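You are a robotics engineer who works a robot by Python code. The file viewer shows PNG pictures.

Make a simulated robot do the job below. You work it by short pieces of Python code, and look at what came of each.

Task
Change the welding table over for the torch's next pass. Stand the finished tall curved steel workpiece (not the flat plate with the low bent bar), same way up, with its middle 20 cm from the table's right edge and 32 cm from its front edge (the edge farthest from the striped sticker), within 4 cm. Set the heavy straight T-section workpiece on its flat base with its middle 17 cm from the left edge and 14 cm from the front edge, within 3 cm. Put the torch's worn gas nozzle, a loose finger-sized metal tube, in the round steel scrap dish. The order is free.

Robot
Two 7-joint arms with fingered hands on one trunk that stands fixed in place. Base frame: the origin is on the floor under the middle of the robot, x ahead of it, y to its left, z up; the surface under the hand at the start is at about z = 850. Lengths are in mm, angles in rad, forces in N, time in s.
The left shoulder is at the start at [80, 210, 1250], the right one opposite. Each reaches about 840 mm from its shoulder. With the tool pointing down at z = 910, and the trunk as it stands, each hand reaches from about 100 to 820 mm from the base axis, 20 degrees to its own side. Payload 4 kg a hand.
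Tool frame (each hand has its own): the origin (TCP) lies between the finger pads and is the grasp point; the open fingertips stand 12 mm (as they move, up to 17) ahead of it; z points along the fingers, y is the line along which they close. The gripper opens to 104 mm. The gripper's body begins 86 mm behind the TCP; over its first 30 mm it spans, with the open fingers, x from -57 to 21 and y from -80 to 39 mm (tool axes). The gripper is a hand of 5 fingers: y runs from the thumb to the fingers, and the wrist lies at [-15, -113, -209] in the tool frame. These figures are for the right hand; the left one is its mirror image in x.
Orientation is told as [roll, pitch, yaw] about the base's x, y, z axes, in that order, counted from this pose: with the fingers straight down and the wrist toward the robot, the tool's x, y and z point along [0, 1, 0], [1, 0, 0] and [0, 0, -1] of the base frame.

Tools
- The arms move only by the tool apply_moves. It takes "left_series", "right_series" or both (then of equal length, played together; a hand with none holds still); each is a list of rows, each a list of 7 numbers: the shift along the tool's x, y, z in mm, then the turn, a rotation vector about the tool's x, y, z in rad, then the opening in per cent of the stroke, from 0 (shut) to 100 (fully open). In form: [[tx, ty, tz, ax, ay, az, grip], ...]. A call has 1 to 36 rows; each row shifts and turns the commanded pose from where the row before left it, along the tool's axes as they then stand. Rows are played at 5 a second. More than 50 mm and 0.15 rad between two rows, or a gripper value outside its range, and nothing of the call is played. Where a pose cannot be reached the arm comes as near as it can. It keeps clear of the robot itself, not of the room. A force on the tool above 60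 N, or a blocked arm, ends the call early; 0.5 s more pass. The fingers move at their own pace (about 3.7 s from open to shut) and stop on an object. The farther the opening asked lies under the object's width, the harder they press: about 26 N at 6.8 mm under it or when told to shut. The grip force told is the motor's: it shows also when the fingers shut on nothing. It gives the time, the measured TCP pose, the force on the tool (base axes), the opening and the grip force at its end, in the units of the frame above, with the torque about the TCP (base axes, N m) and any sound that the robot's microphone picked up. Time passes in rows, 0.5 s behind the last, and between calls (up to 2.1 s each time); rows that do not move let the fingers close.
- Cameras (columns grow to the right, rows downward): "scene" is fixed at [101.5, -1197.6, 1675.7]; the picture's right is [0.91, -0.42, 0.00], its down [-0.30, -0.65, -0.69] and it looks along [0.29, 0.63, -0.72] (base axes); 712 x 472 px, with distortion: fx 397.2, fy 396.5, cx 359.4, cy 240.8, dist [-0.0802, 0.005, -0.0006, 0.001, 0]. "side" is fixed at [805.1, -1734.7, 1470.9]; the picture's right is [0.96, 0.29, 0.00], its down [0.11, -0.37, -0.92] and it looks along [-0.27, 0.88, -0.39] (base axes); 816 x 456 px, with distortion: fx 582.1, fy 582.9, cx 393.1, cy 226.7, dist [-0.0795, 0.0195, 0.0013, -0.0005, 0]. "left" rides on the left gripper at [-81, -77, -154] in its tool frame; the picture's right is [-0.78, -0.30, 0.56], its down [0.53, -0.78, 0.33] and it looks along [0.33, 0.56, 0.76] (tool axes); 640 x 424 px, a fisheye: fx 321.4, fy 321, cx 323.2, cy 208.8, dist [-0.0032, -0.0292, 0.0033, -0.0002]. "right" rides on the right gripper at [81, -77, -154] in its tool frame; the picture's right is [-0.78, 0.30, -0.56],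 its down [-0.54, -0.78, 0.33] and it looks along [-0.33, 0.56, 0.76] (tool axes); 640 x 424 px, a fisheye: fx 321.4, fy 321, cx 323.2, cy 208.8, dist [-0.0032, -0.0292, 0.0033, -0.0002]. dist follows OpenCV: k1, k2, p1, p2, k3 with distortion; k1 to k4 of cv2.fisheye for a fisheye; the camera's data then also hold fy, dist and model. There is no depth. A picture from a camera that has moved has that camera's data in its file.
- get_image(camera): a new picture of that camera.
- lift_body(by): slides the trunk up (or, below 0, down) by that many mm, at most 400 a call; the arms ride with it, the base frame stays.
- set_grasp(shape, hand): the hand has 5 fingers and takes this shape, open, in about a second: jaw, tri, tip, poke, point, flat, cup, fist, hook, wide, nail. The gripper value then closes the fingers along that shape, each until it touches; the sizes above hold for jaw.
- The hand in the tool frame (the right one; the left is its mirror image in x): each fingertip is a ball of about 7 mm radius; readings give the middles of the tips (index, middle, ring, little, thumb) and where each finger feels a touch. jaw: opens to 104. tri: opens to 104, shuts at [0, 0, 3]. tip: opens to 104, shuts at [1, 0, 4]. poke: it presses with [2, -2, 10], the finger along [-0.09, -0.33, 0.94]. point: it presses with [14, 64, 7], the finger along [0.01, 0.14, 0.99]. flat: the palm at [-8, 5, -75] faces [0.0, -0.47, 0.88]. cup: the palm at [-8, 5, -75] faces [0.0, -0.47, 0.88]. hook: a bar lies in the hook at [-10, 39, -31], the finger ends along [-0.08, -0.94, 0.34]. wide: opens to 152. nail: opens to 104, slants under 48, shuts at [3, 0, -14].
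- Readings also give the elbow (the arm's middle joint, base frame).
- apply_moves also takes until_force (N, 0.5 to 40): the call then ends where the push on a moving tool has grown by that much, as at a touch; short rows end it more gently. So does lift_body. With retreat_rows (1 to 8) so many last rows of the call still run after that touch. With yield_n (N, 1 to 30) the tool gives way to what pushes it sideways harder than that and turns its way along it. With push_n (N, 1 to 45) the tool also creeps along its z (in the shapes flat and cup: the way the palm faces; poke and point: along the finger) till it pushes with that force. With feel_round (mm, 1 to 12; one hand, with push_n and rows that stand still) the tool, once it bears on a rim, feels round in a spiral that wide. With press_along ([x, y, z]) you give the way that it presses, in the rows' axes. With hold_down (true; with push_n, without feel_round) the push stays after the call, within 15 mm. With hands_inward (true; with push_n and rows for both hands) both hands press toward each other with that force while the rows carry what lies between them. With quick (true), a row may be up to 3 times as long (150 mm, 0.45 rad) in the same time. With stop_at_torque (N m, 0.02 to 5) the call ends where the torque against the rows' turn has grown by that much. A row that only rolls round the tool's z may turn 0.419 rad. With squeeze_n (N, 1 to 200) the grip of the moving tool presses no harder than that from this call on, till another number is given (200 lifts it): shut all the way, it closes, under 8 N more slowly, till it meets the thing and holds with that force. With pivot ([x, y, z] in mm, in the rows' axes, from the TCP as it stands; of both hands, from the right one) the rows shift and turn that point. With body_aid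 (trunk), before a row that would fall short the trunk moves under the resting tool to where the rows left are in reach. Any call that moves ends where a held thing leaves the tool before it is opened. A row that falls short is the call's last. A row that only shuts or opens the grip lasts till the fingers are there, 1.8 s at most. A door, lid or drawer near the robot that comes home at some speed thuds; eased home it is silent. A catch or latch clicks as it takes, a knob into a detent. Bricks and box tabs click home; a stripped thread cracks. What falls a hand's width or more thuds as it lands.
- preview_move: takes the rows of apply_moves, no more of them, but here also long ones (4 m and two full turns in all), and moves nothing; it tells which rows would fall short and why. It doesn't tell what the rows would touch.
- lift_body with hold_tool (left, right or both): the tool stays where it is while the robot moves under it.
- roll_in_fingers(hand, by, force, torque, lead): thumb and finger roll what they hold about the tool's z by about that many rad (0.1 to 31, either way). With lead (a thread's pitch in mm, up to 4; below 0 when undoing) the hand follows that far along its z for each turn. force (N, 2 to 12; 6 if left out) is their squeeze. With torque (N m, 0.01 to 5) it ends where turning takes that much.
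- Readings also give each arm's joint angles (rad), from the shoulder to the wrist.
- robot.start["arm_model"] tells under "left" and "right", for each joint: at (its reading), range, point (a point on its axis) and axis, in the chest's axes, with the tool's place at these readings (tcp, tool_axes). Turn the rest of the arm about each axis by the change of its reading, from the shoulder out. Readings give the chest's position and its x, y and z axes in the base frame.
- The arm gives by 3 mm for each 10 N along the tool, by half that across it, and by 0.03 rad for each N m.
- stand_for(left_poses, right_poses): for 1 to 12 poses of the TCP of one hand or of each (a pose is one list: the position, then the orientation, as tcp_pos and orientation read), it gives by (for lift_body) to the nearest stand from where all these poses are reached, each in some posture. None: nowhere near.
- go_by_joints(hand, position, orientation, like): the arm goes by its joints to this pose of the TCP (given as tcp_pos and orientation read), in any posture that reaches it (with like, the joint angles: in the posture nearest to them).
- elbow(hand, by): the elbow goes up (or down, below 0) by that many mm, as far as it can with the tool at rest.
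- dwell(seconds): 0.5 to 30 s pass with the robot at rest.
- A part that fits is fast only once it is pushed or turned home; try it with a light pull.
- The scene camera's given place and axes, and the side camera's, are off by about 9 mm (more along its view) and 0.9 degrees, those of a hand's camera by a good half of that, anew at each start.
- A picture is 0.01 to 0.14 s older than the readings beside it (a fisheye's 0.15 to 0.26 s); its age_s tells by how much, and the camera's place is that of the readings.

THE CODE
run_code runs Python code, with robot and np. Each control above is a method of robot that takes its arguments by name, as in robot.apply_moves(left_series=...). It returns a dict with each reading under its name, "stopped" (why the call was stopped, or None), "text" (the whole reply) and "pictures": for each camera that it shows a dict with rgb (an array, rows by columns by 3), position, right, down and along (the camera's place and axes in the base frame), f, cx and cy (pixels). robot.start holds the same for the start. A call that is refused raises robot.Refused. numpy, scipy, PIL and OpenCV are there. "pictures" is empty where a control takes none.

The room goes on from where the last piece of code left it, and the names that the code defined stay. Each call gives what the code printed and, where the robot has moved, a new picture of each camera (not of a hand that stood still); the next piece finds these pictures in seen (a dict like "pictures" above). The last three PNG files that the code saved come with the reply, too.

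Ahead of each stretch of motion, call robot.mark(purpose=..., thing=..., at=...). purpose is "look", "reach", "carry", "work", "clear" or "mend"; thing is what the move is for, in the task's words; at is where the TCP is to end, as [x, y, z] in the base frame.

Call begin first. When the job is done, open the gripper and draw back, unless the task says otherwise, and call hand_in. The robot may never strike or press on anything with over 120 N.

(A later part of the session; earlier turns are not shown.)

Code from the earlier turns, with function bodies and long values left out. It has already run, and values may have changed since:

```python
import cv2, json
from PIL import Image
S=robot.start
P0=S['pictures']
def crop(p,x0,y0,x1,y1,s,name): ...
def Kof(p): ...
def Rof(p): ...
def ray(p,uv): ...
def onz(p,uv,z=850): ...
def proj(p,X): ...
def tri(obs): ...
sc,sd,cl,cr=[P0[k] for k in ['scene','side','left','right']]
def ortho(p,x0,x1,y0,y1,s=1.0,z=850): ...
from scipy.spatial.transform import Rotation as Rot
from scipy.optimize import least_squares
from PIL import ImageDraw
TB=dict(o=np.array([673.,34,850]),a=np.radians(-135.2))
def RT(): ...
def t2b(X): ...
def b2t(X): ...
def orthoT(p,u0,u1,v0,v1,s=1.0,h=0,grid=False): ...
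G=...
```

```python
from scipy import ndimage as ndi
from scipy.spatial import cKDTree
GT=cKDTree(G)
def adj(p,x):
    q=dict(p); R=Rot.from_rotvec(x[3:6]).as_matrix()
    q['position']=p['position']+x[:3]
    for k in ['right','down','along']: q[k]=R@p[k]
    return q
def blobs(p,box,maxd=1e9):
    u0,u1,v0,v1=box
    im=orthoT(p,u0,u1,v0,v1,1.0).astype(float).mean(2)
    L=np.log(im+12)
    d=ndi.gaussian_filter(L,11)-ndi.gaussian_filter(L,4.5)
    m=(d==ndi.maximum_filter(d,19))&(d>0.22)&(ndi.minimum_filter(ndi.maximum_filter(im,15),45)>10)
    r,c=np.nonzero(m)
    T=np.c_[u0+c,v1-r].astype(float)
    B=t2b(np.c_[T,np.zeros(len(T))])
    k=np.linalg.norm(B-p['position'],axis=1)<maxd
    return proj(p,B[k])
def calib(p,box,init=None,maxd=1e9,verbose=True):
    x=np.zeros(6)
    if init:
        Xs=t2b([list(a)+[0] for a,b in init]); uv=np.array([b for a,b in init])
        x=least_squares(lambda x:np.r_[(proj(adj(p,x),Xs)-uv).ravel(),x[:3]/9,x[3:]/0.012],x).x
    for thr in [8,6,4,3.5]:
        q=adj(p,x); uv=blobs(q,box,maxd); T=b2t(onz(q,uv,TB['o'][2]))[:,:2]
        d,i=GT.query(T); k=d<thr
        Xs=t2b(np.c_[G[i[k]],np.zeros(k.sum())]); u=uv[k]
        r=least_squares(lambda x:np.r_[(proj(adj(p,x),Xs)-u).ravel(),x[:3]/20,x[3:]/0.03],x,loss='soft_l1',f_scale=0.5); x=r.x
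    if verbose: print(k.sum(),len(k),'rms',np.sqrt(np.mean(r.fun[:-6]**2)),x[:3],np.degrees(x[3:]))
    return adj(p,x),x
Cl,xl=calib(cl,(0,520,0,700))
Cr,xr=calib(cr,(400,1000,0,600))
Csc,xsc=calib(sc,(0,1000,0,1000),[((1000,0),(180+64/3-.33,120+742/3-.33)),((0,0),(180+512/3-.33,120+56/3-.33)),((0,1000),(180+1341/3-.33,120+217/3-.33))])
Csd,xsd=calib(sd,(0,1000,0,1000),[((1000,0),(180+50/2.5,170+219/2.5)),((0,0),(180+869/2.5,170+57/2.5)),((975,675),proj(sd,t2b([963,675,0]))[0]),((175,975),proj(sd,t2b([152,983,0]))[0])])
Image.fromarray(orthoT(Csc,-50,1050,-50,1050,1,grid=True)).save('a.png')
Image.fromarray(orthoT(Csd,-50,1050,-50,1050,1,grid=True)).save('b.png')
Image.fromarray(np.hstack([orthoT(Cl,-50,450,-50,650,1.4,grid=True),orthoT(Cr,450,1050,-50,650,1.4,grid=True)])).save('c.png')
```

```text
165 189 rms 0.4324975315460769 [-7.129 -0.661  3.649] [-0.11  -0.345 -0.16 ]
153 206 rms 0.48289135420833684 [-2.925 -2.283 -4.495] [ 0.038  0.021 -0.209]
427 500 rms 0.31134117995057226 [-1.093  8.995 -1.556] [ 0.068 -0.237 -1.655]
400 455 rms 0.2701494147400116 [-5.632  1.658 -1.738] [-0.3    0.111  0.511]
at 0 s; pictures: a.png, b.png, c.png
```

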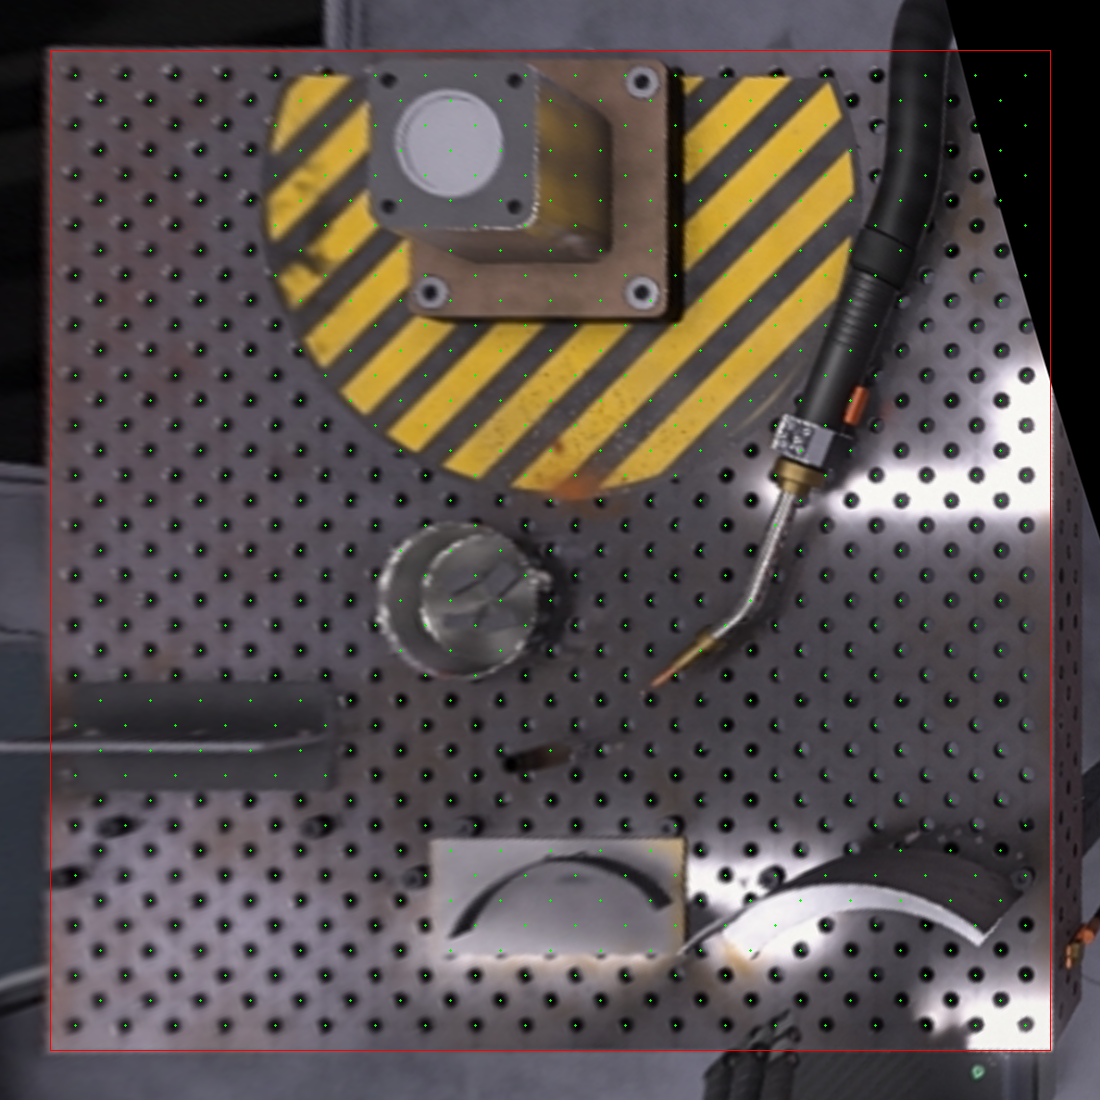

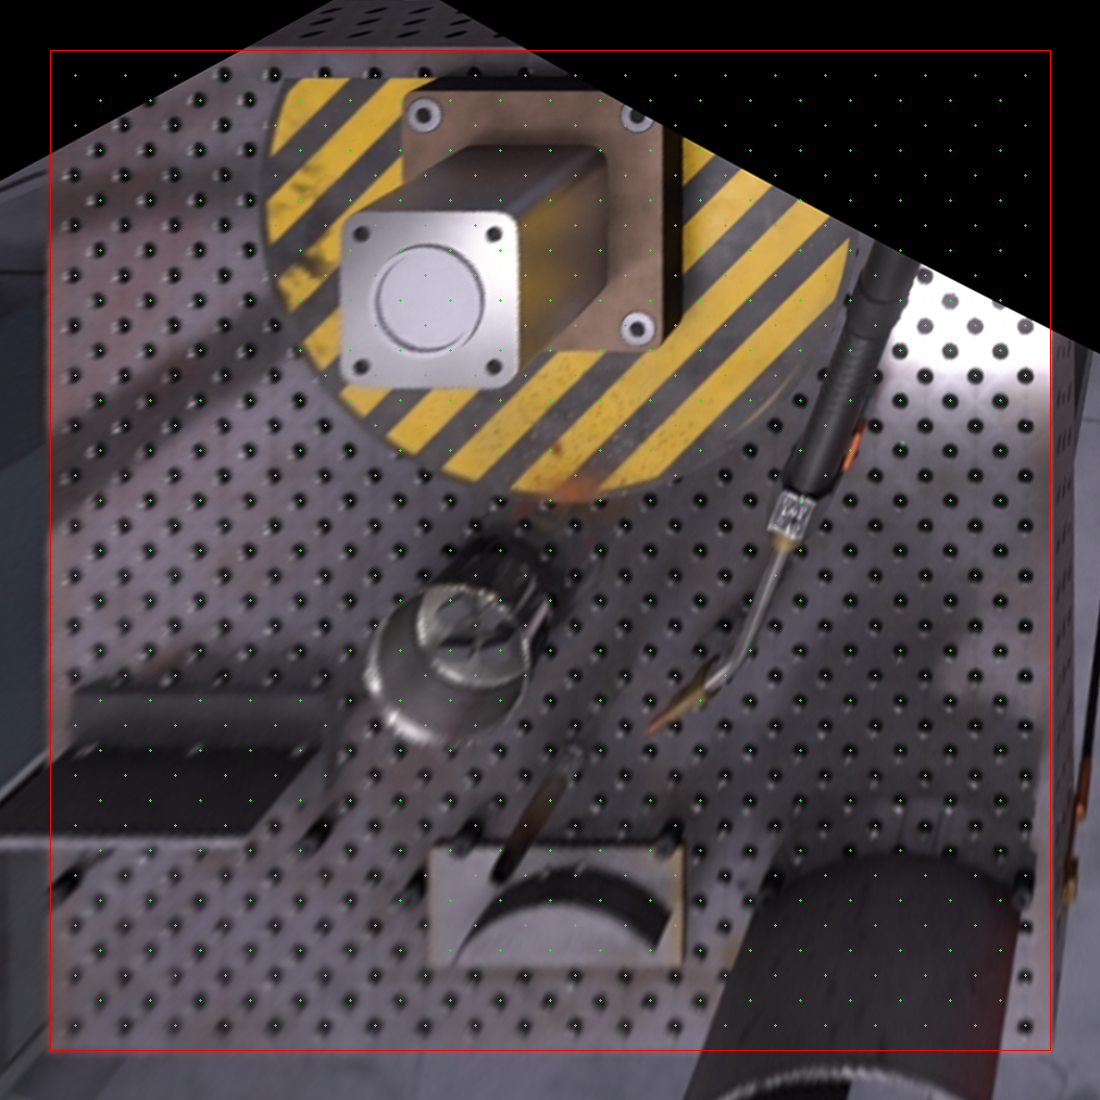

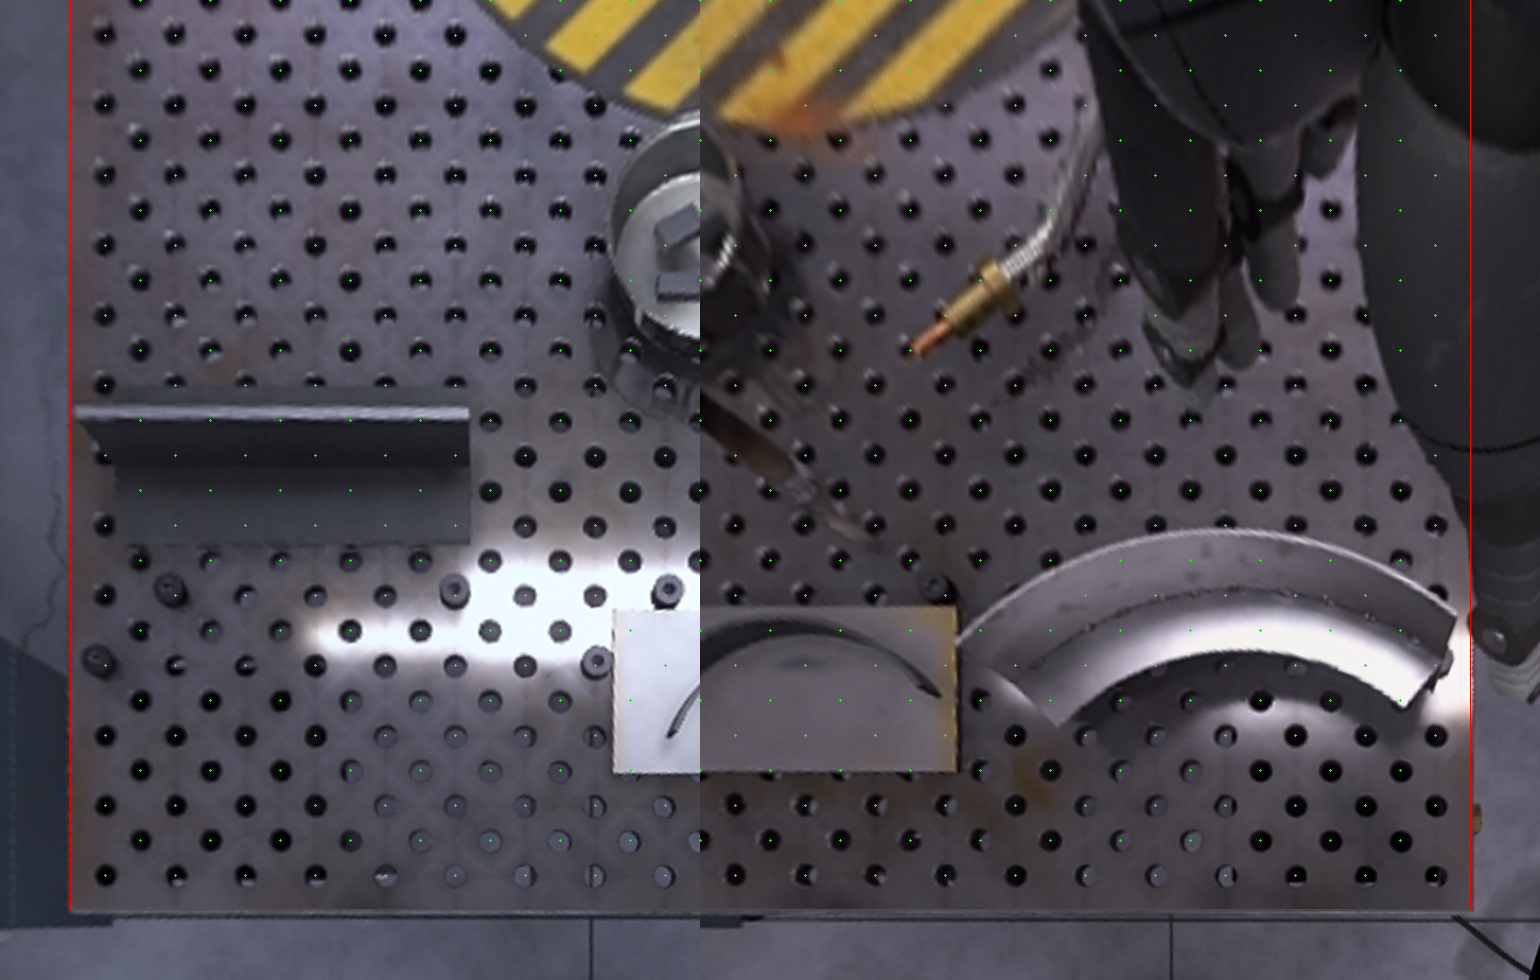

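```python
def cropg(p,x0,y0,x1,y1,s,pts=None,lines=None,step=10):
    im=Image.fromarray(p['rgb']).crop((x0,y0,x1,y1)).resize((int((x1-x0)*s),int((y1-y0)*s)),Image.BICUBIC)
    im=Image.fromarray((255*(np.asarray(im)/255.)**0.75).astype(np.uint8))
    d=ImageDraw.Draw(im)
    f=lambda u,v:((u+.5-x0)*s,(v+.5-y0)*s)
    for x in range((x0//step+1)*step,x1,step):
        a=f(x,0)[0]; d.line([(a,0),(a,8)],fill='yellow'); d.text((a-8,9),str(x),fill='yellow')
    for y in range((y0//step+1)*step,y1,step):
        a=f(0,y)[1]; d.line([(0,a),(8,a)],fill='yellow'); d.text((10,a-5),str(y),fill='yellow')
    if pts is not None:
        for u,v in proj(p,pts):
            a,b=f(u,v); d.ellipse([a-2,b-2,a+2,b+2],fill='lime')
    for L in lines or []:
        d.line([f(u,v) for u,v in proj(p,L)],fill='red')
    return im
cropg(Csd,205,205,355,300,8).save('a.png')
cropg(Csc,240,250,350,395,8).save('b.png')
cropg(Cr,175,90,330,340,5).save('c.png')
```

```text
at 0 s; pictures: a.png, b.png, c.png
```

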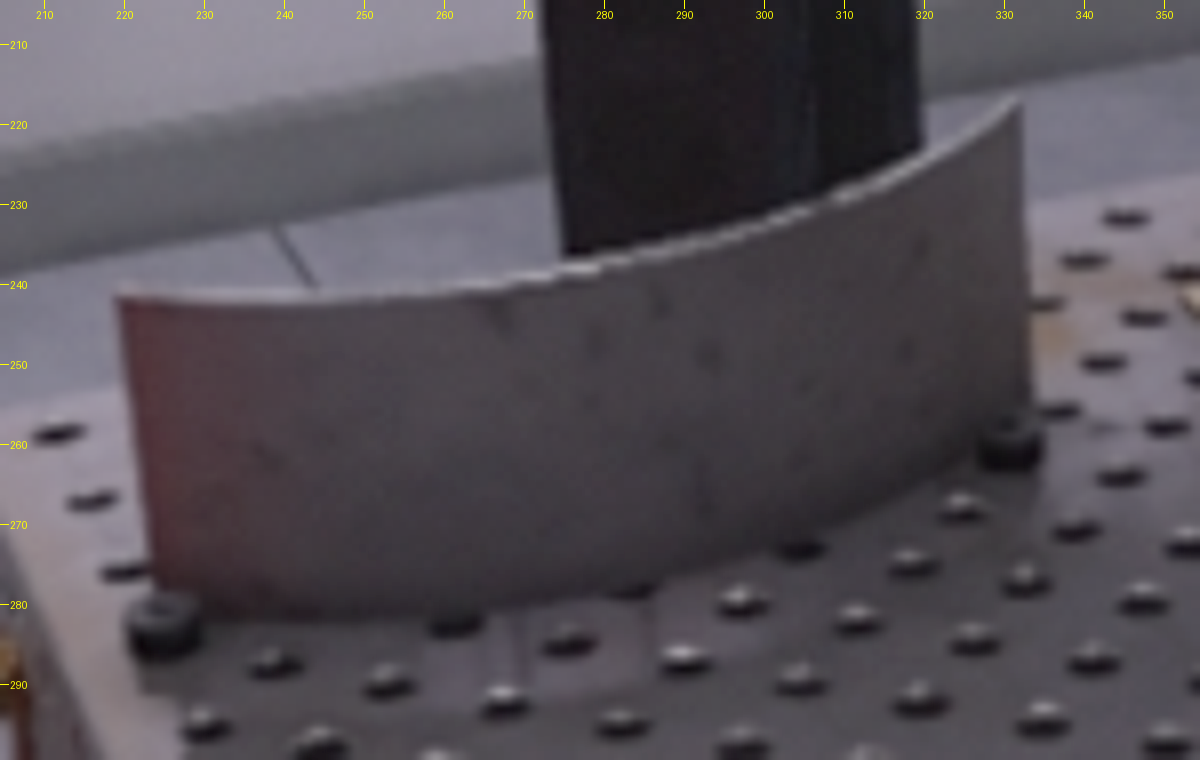

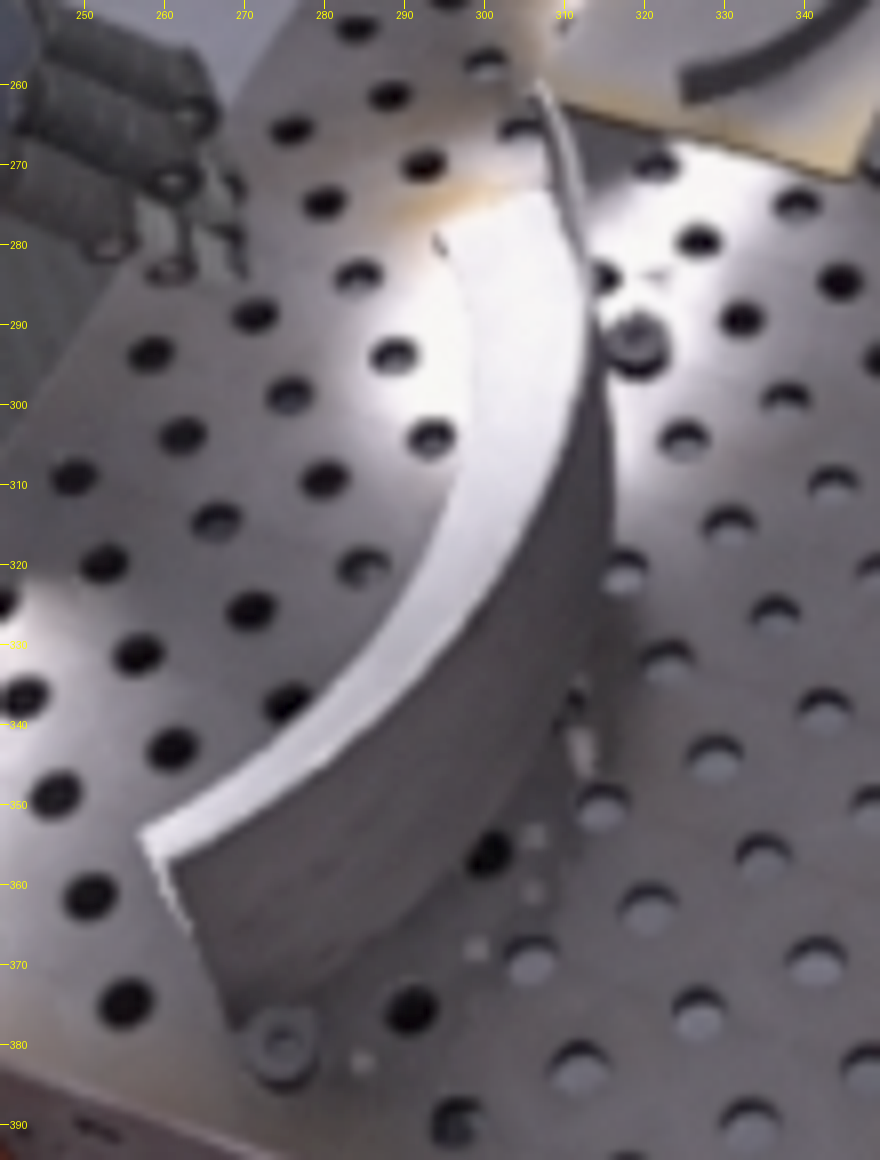

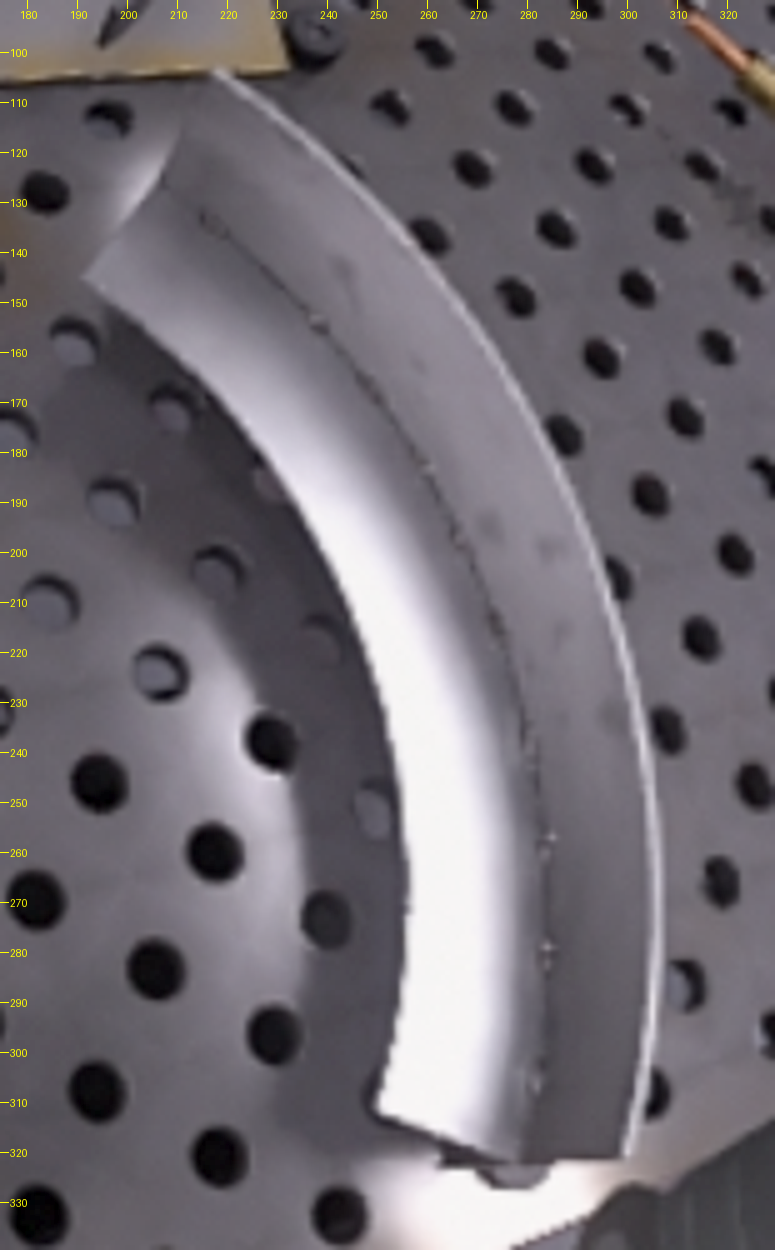

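```python
def trT(name,obs):
    X,e=tri(obs); print(name,b2t(X).round(1),X.round(1),e); return b2t(X)
A=trT('topL',[(Csd,(331.5,216.7)),(Csc,(307,260)),(Cr,(217.5,103.5))])
B=trT('topR',[(Csd,(219.5,241)),(Csc,(260,356.7)),(Cr,(300,321))])
trT('botR',[(Csc,(268.5,378.5)),(Cr,(263,323))])
trT('ribL',[(Csc,(294,278)),(Cr,(191,145))])
trT('ribR',[(Csc,(256.7,353.7)),(Cr,(250,311.5))])
top=[(217.5,103.5),(247,127),(272,156),(288,185),(299,218),(305,252),(306,280),(303,305),(300,321)]
h=(A[2]+B[2])/2
T=b2t(onz(Cr,top,850+h));print(T)
r=least_squares(lambda x:np.hypot(T[:,0]-x[0],T[:,1]-x[1])-x[2],[830,0,200]);print(r.x,r.fun)
cropg(Csd,380,195,620,310,6).save('a.png')
cropg(Csc,365,135,490,320,6).save('b.png')
cropg(Cr,230,0,400,160,6).save('c.png')
```

```text
topL [705.2 140.9 100.3] [ 271.9 -562.9  950.3] [array([0. , 0.3]), array([-0.2, -0.5]), array([0.4, 0.5])]
topR [973.  156.7 100.3] [  93.  -762.8  950.3] [array([-0.5,  0.3]), array([-0.1, -0.2]), array([ 0.1, -0.8])]
botR [973.2 157.   -0.3] [  93.1 -763.2  849.7] [array([-0.,  0.]), array([ 0., -0.])]
ribL [732.6 113.2  50.3] [ 232.9 -562.6  900.3] [array([ 0.1, -0.1]), array([-0. ,  0.4])]
ribR [948.9 125.7  49.9] [  88.3 -723.9  899.9] [array([ 0., -0.]), array([0. , 0.1])]
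[[704.473 140.514 100.289]
 [740.678 171.204 100.289]
 [783.009 192.72  100.289]
 [822.705 201.176 100.289]
 [864.593 200.506 100.289]
 [904.362 192.623 100.289]
 [934.484 181.245 100.289]
 [958.971 166.622 100.289]
 [973.808 156.209 100.289]]
[846.546   5.873 196.272] [-0.535  0.05   1.082  0.481 -0.803 -0.776 -0.087 -0.109  0.697]
at 0 s; pictures: a.png, b.png, c.png
```

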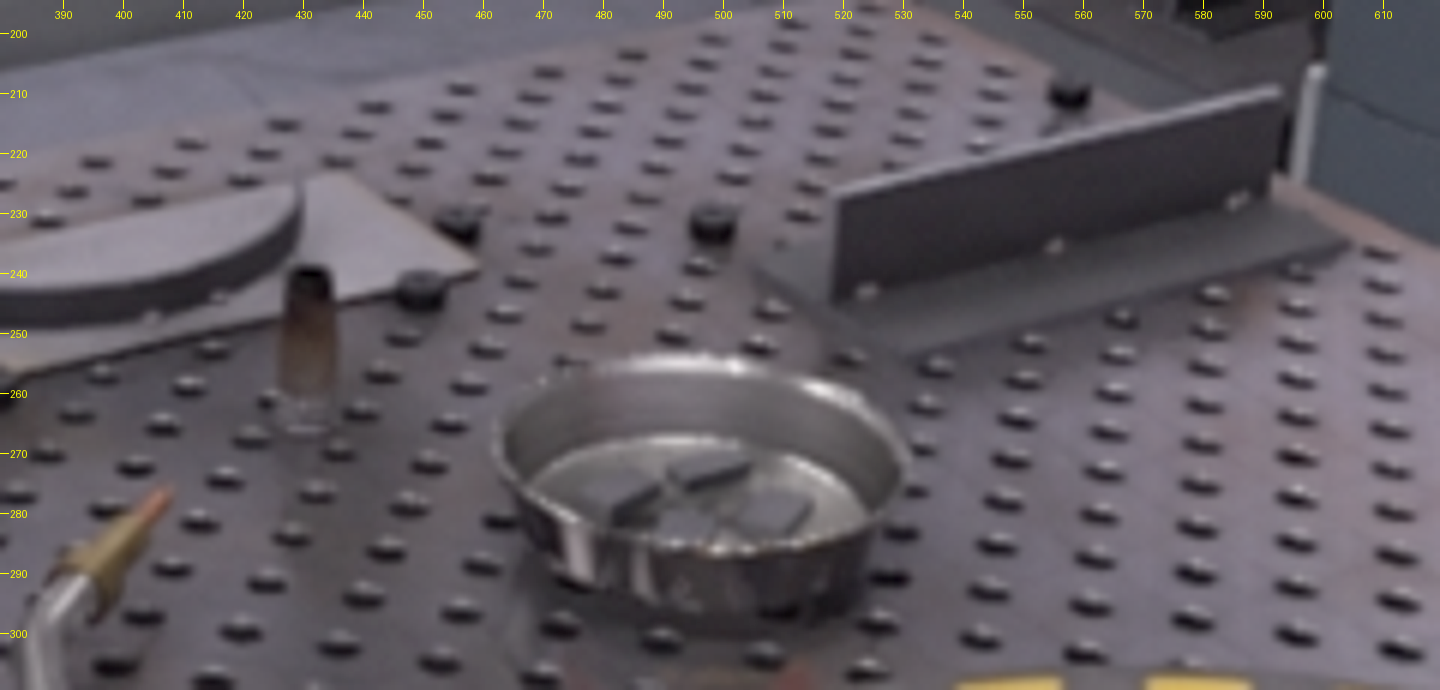

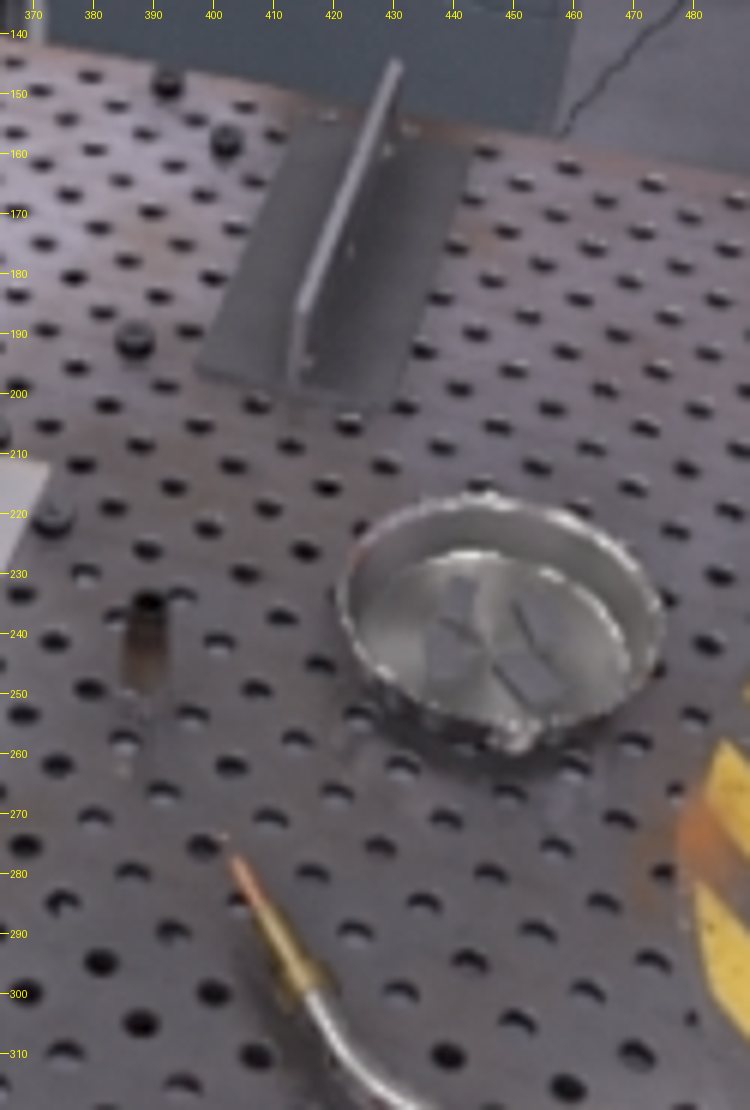

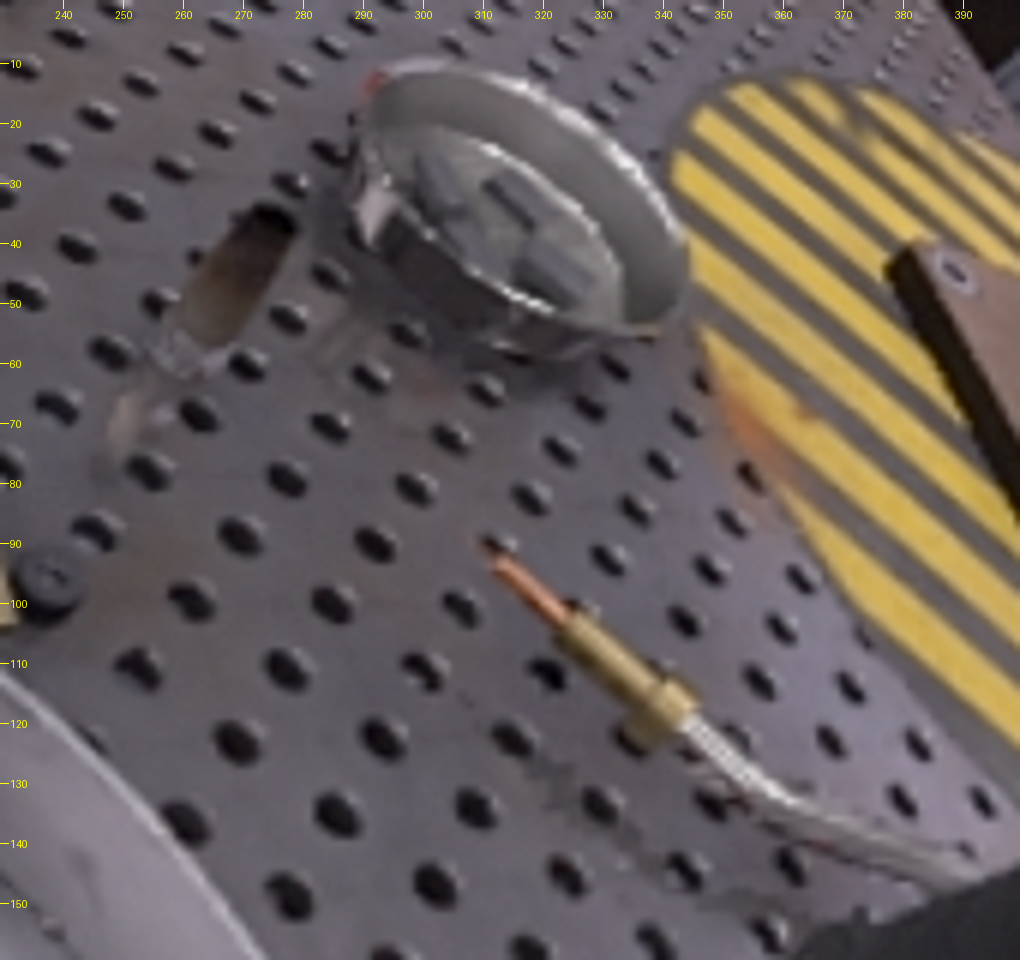

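```python
NZ=trT('nozzle top',[(Csd,(431,239.5)),(Csc,(389,234.7)),(Cr,(275,36))])
trT('nozzle base',[(Csd,(430.3,265.5)),(Cr,(259.5,59))])
trT('torch tip',[(Csd,(407,276.5)),(Csc,(403.5,277.5)),(Cr,(312.5,93))])
trT('torch collar',[(Csd,(392,291.5)),(Csc,(416,299)),(Cr,(343.5,119.5))])
trT('torch bend',[(Csd,(386,301)),(Csc,(423,314)),(Cr,(361,134))])
TR=trT('T top R',[(Csd,(518.5,226.3)),(Csc,(414.5,186)),(Cl,(340+624/3-.33,350/3-.33))])
TL=trT('T top L',[(Csd,(592,209.3)),(Csc,(430.3,144.7)),(Cl,(340+224/3-.33,322/3-.33))])
trT('T base FR',[(Csd,(505,238)),(Csc,(396.7,195.5)),(Cl,(340+617/3-.33,481/3-.33))])
trT('T base BL',[(Csd,(604.5,234.5)),(Csc,(443.5,159))])
# dish rim fit
rim=[(Csd,[(462,268),(496,254.5),(516,259),(531,272),(521,282),(499,286),(475,281)]),(Csc,[(421,236),(428,222.5),(445,217.5),(465,223),(474.5,238),(466,252),(450,256),(429,249)]),(Cr,[(291,14),(300,10),(317,14.5),(333,25),(344,42),(338,54),(316,49.5),(300,38)])]
def f(x):
    return np.concatenate([np.hypot(*(b2t(onz(p,uv,850+x[2]))[:,:2]-x[:2]).T)-x[3] for p,uv in rim])
r=least_squares(f,[450,460,40,75]);print('dish',r.x,r.fun.std()); DISH=r.x
cropg(Cl,400,30,640,210,6).save('a.png')
Image.fromarray(np.hstack([orthoT(c,350,550,360,560,3,h=8) for c in (Cl,Csc,Cr)])).save('b.png')
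```

```text
nozzle top [525.3 299.2  67.5] [ 511.1 -548.4  917.5] [array([-0.1,  0.2]), array([ 0.1, -0.2]), array([-0. ,  0.1])]
nozzle base [525.1 299.7   1.7] [ 511.6 -548.6  851.7] [array([ 0.1, -0.1]), array([-0.1,  0.2])]
torch tip [626.1 369.1  29.6] [ 488.8 -669.   879.6] [array([-0.4,  0.1]), array([ 0.3, -0. ]), array([-0.3, -0.3])]
torch collar [685.9 415.7  32.8] [ 479.2 -744.3  882.8] [array([-0.4, -0.3]), array([0.4, 0.6]), array([-0.5, -0.7])]
torch bend [718.1 443.9  32.6] [ 476.2 -787.   882.6] [array([-2.4,  0.2]), array([ 1.9, -0.7]), array([-1.5, -0.6])]
T top R [285.  314.2  58.5] [ 692.1 -389.7  908.5] [array([-0.5,  0.2]), array([ 0., -0.]), array([-0.5, -0.5])]
T top L [ 37.1 313.6  58.9] [ 867.7 -214.7  908.9] [array([-0.2,  0.1]), array([-0. ,  0.2]), array([-0.4, -0.3])]
T base FR [283.7 261.5   5.6] [ 656.  -351.5  855.6] [array([-1.1,  0.2]), array([ 0.4, -0.1]), array([-0.9, -0.5])]
T base BL [ 34.9 367.6   8.1] [ 907.3 -251.4  858.1] [array([ 0.4, -0.5]), array([-0.1,  0.4])]
dish [451.481 449.746  42.212  74.09 ] 1.6404677430805747
at 0 s; pictures: a.png, b.png
```

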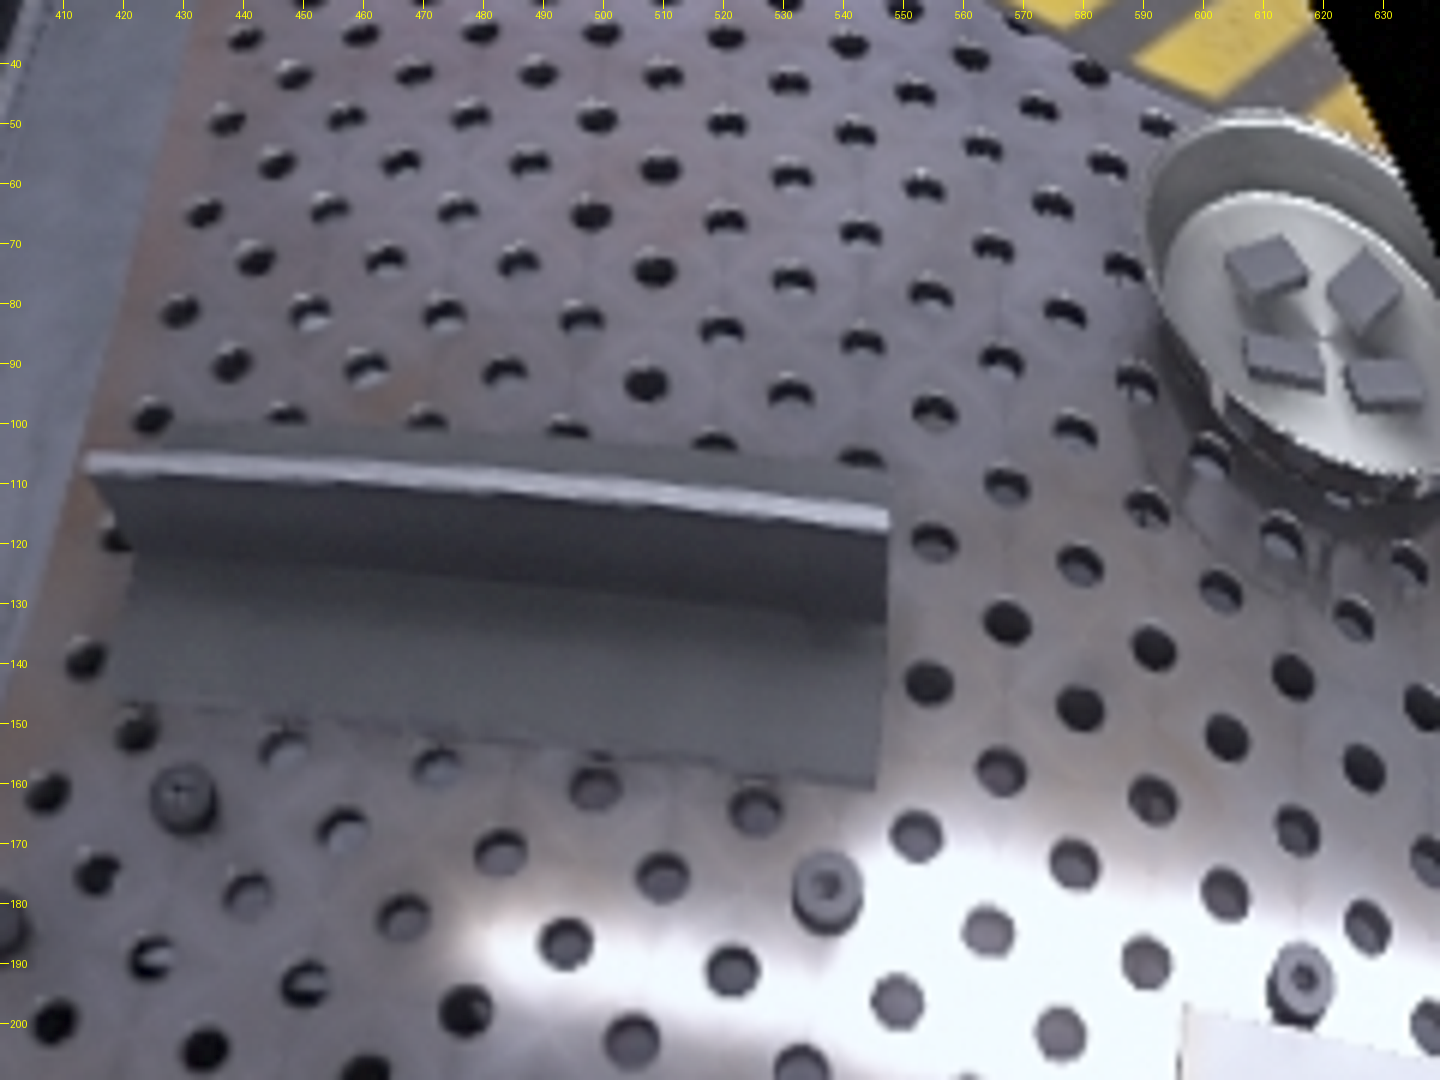

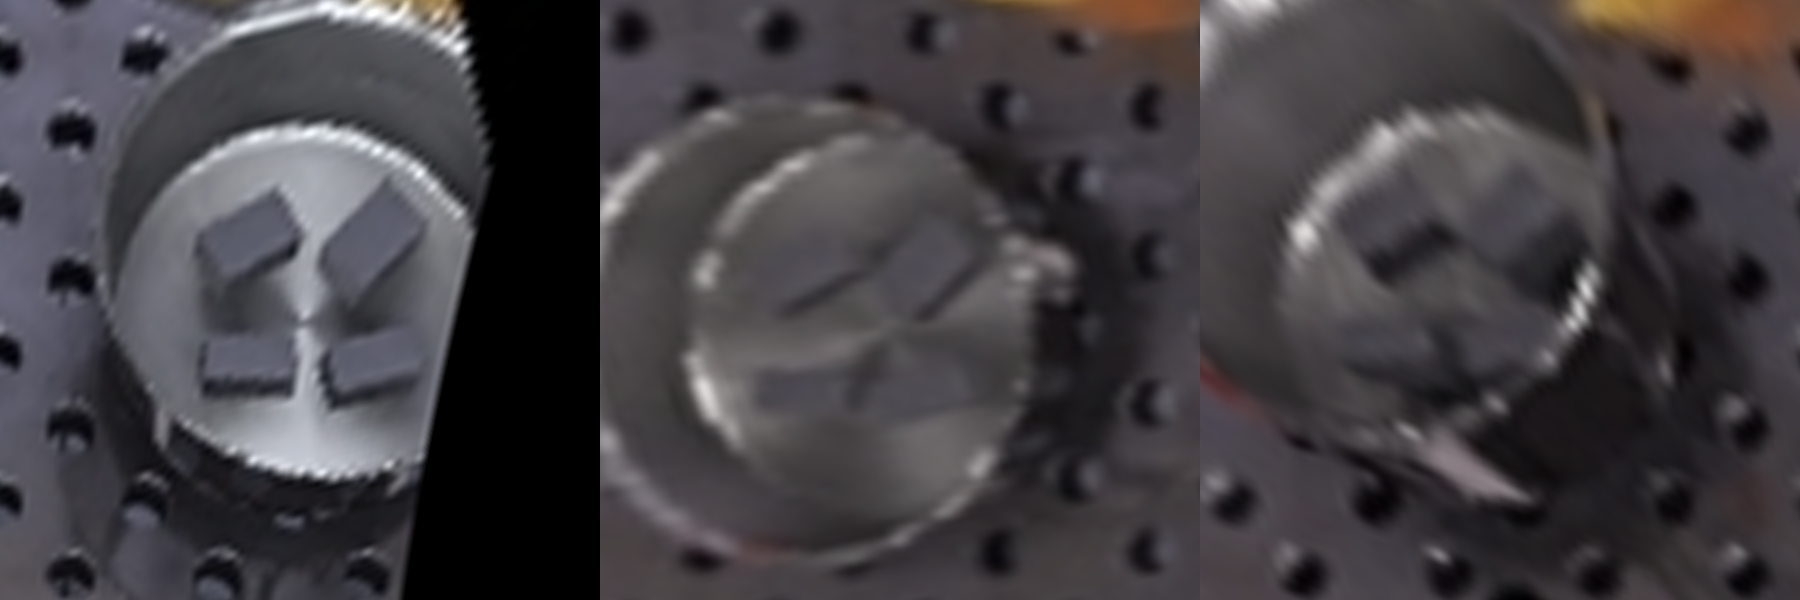

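```python
R0=np.array([[0,1,0],[1,0,0],[0,0,-1.]]).T
def o2R(o): return Rot.from_euler('xyz',o).as_matrix()@R0
def R2o(R): return Rot.from_matrix(R@R0.T).as_euler('xyz')
def ori(yaw,pitch=0,roll=0):
    # deg; pitch>0: fingers forward; roll>0: wrist leans to the right (tool -x)
    return Rot.from_euler('ZXY',np.radians([yaw,roll,-pitch])).as_matrix()@R0
OFF=np.array([4.,-0.5,0.5])   # true base = camera frame + OFF
def W(u,v,h): return t2b([u,v,h])+OFF
AM=S['arm_model']
def fk(hand,q,chest=None):
    m=AM[hand];R=np.eye(3);t=np.zeros(3);pts=[]
    for i in range(7):
        p=np.array(m['point'][i]);a=np.array(m['axis'][i]);pts.append(R@p+t)
        Ri=Rot.from_rotvec(a/np.linalg.norm(a)*(q[i]-m['at'][i])).as_matrix()
        t=t+R@(p-Ri@p);R=R@Ri
    c=np.array(S['chest position'] if chest is None else chest);CA=np.array(S['chest axes']).T
    return CA@(R@np.array(m['tcp'])+t)+c, CA@R@np.array(m['tool_axes']).T, np.array(pts)@CA.T+c
print(fk('right',S['right_joint angles'])[:2])
def ik(hand,p,R,q0,dz=0):
    rg=np.array(AM[hand]['range']);c=np.array(S['chest position'])+[0,0,dz]
    def f(q):
        a,b,_=fk(hand,q,c);return np.r_[a-p,300*Rot.from_matrix(b@R.T).as_rotvec(),1.0*(q-q0)]
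    r=least_squares(f,np.clip(q0,rg[:,0]+.051,rg[:,1]-.051),bounds=(rg[:,0]+.05,rg[:,1]-.05))
    return r.x,np.linalg.norm(r.fun[:6]),fk(hand,r.x,c)[2]
poses=[('cpick',W(835,202,76),ori(-41.7)),('cplace',W(800,352,76),ori(-45)),('npick',W(525,299.5,54),ori(-25)),('nplace',W(452,408,57),ori(-25)),
('tpick',W(160,314,32),ori(-45,0,20)),('tplace',W(173,140,32),ori(-45,0,20))]
for dz in [0,-100,-150]:
    q=np.array(S['right_joint angles']);print(dz)
    for n,p,R in poses:
        q,e,pts=ik('right',p,R,q,dz);print(n,p.round(),q.round(2),round(e,1),'elb',pts[3].round(),'wr',pts[5].round(),np.linalg.norm(pts[5]-pts[1]).round())
print(robot.stand_for(right_poses=[list(map(float,np.r_[p,R2o(R)])) for n,p,R in poses])['text'])
```

```text
(array([  88.972, -685.253, 1104.546]), array([[ 0.001,  1.   ,  0.002],
       [ 1.   , -0.001, -0.002],
       [-0.002,  0.002, -1.   ]]))
0
cpick [ 227. -698.  926.] [0.83 1.6  2.03 1.36 2.15 1.13 1.4 ] 0.0 elb [ 296. -419. 1267.] wr [ 132. -634. 1136.] 442.0
cplace [ 357. -780.  926.] [0.86 1.48 1.93 0.73 1.96 0.87 2.05] 0.0 elb [ 289. -425. 1229.] wr [ 267. -710. 1136.] 546.0
npick [ 516. -549.  904.] [0.19 1.55 2.06 1.23 2.14 0.83 1.76] 0.0 elb [ 378. -249. 1252.] wr [ 406. -515. 1114.] 467.0
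nplace [ 644. -574.  908.] [0.41 1.38 1.8  0.43 1.81 0.73 2.53] 0.0 elb [ 359. -310. 1198.] wr [ 535. -540. 1117.] 577.0
tpick [ 785. -302.  882.] [-0.06  1.47  2.43  0.67  1.57  0.22  2.95] 49.1 elb [ 379. -178. 1234.] wr [ 592. -297. 1059.] 553.0
tplace [ 653. -188.  882.] [-0.52  1.63  2.41  1.22  1.82  0.14  2.89] 0.0 elb [ 332.  -50. 1283.] wr [ 512. -168. 1074.] 468.0
-100
cpick [ 227. -698.  926.] [0.76 1.76 1.84 1.43 2.01 1.29 1.55] 0.0 elb [ 305. -400. 1210.] wr [ 132. -634. 1136.] 427.0
cplace [ 357. -780.  926.] [0.81 1.64 1.79 0.82 1.91 1.05 2.14] 0.0 elb [ 300. -414. 1174.] wr [ 267. -710. 1136.] 534.0
npick [ 516. -549.  904.] [0.12 1.69 1.86 1.33 2.   1.01 1.92] 0.0 elb [ 377. -226. 1192.] wr [ 406. -515. 1114.] 448.0
nplace [ 644. -574.  908.] [0.34 1.56 1.73 0.59 1.8  0.91 2.52] 0.0 elb [ 370. -291. 1149.] wr [ 535. -540. 1117.] 563.0
tpick [ 785. -302.  882.] [-0.14  1.68  2.33  0.86  1.57  0.36  2.95] 52.3 elb [ 372. -156. 1196.] wr [ 592. -301. 1051.] 529.0
tplace [ 653. -188.  882.] [-0.52  1.94  2.44  1.41  1.57  0.16  2.95] 12.1 elb [ 312.  -62. 1271.] wr [ 502. -175. 1067.] 431.0
-150
cpick [ 227. -698.  926.] [0.75 1.82 1.74 1.42 1.94 1.37 1.63] 0.0 elb [ 306. -392. 1178.] wr [ 132. -634. 1136.] 428.0
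cplace [ 357. -780.  926.] [0.81 1.71 1.71 0.81 1.88 1.14 2.2 ] 0.0 elb [ 299. -411. 1143.] wr [ 267. -710. 1136.] 535.0
npick [ 516. -549.  904.] [0.1  1.75 1.75 1.33 1.94 1.11 2.  ] 0.0 elb [ 375. -218. 1156.] wr [ 406. -515. 1114.] 447.0
nplace [ 644. -574.  908.] [0.33 1.63 1.66 0.59 1.8  1.01 2.56] 0.0 elb [ 369. -289. 1119.] wr [ 535. -540. 1117.] 562.0
tpick [ 785. -302.  882.] [-0.17  1.77  2.27  0.92  1.57  0.43  2.95] 57.9 elb [ 365. -146. 1172.] wr [ 588. -304. 1045.] 519.0
tplace [ 653. -188.  882.] [-0.59  2.02  2.32  1.48  1.57  0.26  2.95] 23.0 elb [ 292.  -52. 1242.] wr [ 494. -182. 1061.] 416.0
by: -200.0
at 0 s; pictures: scene, side
```

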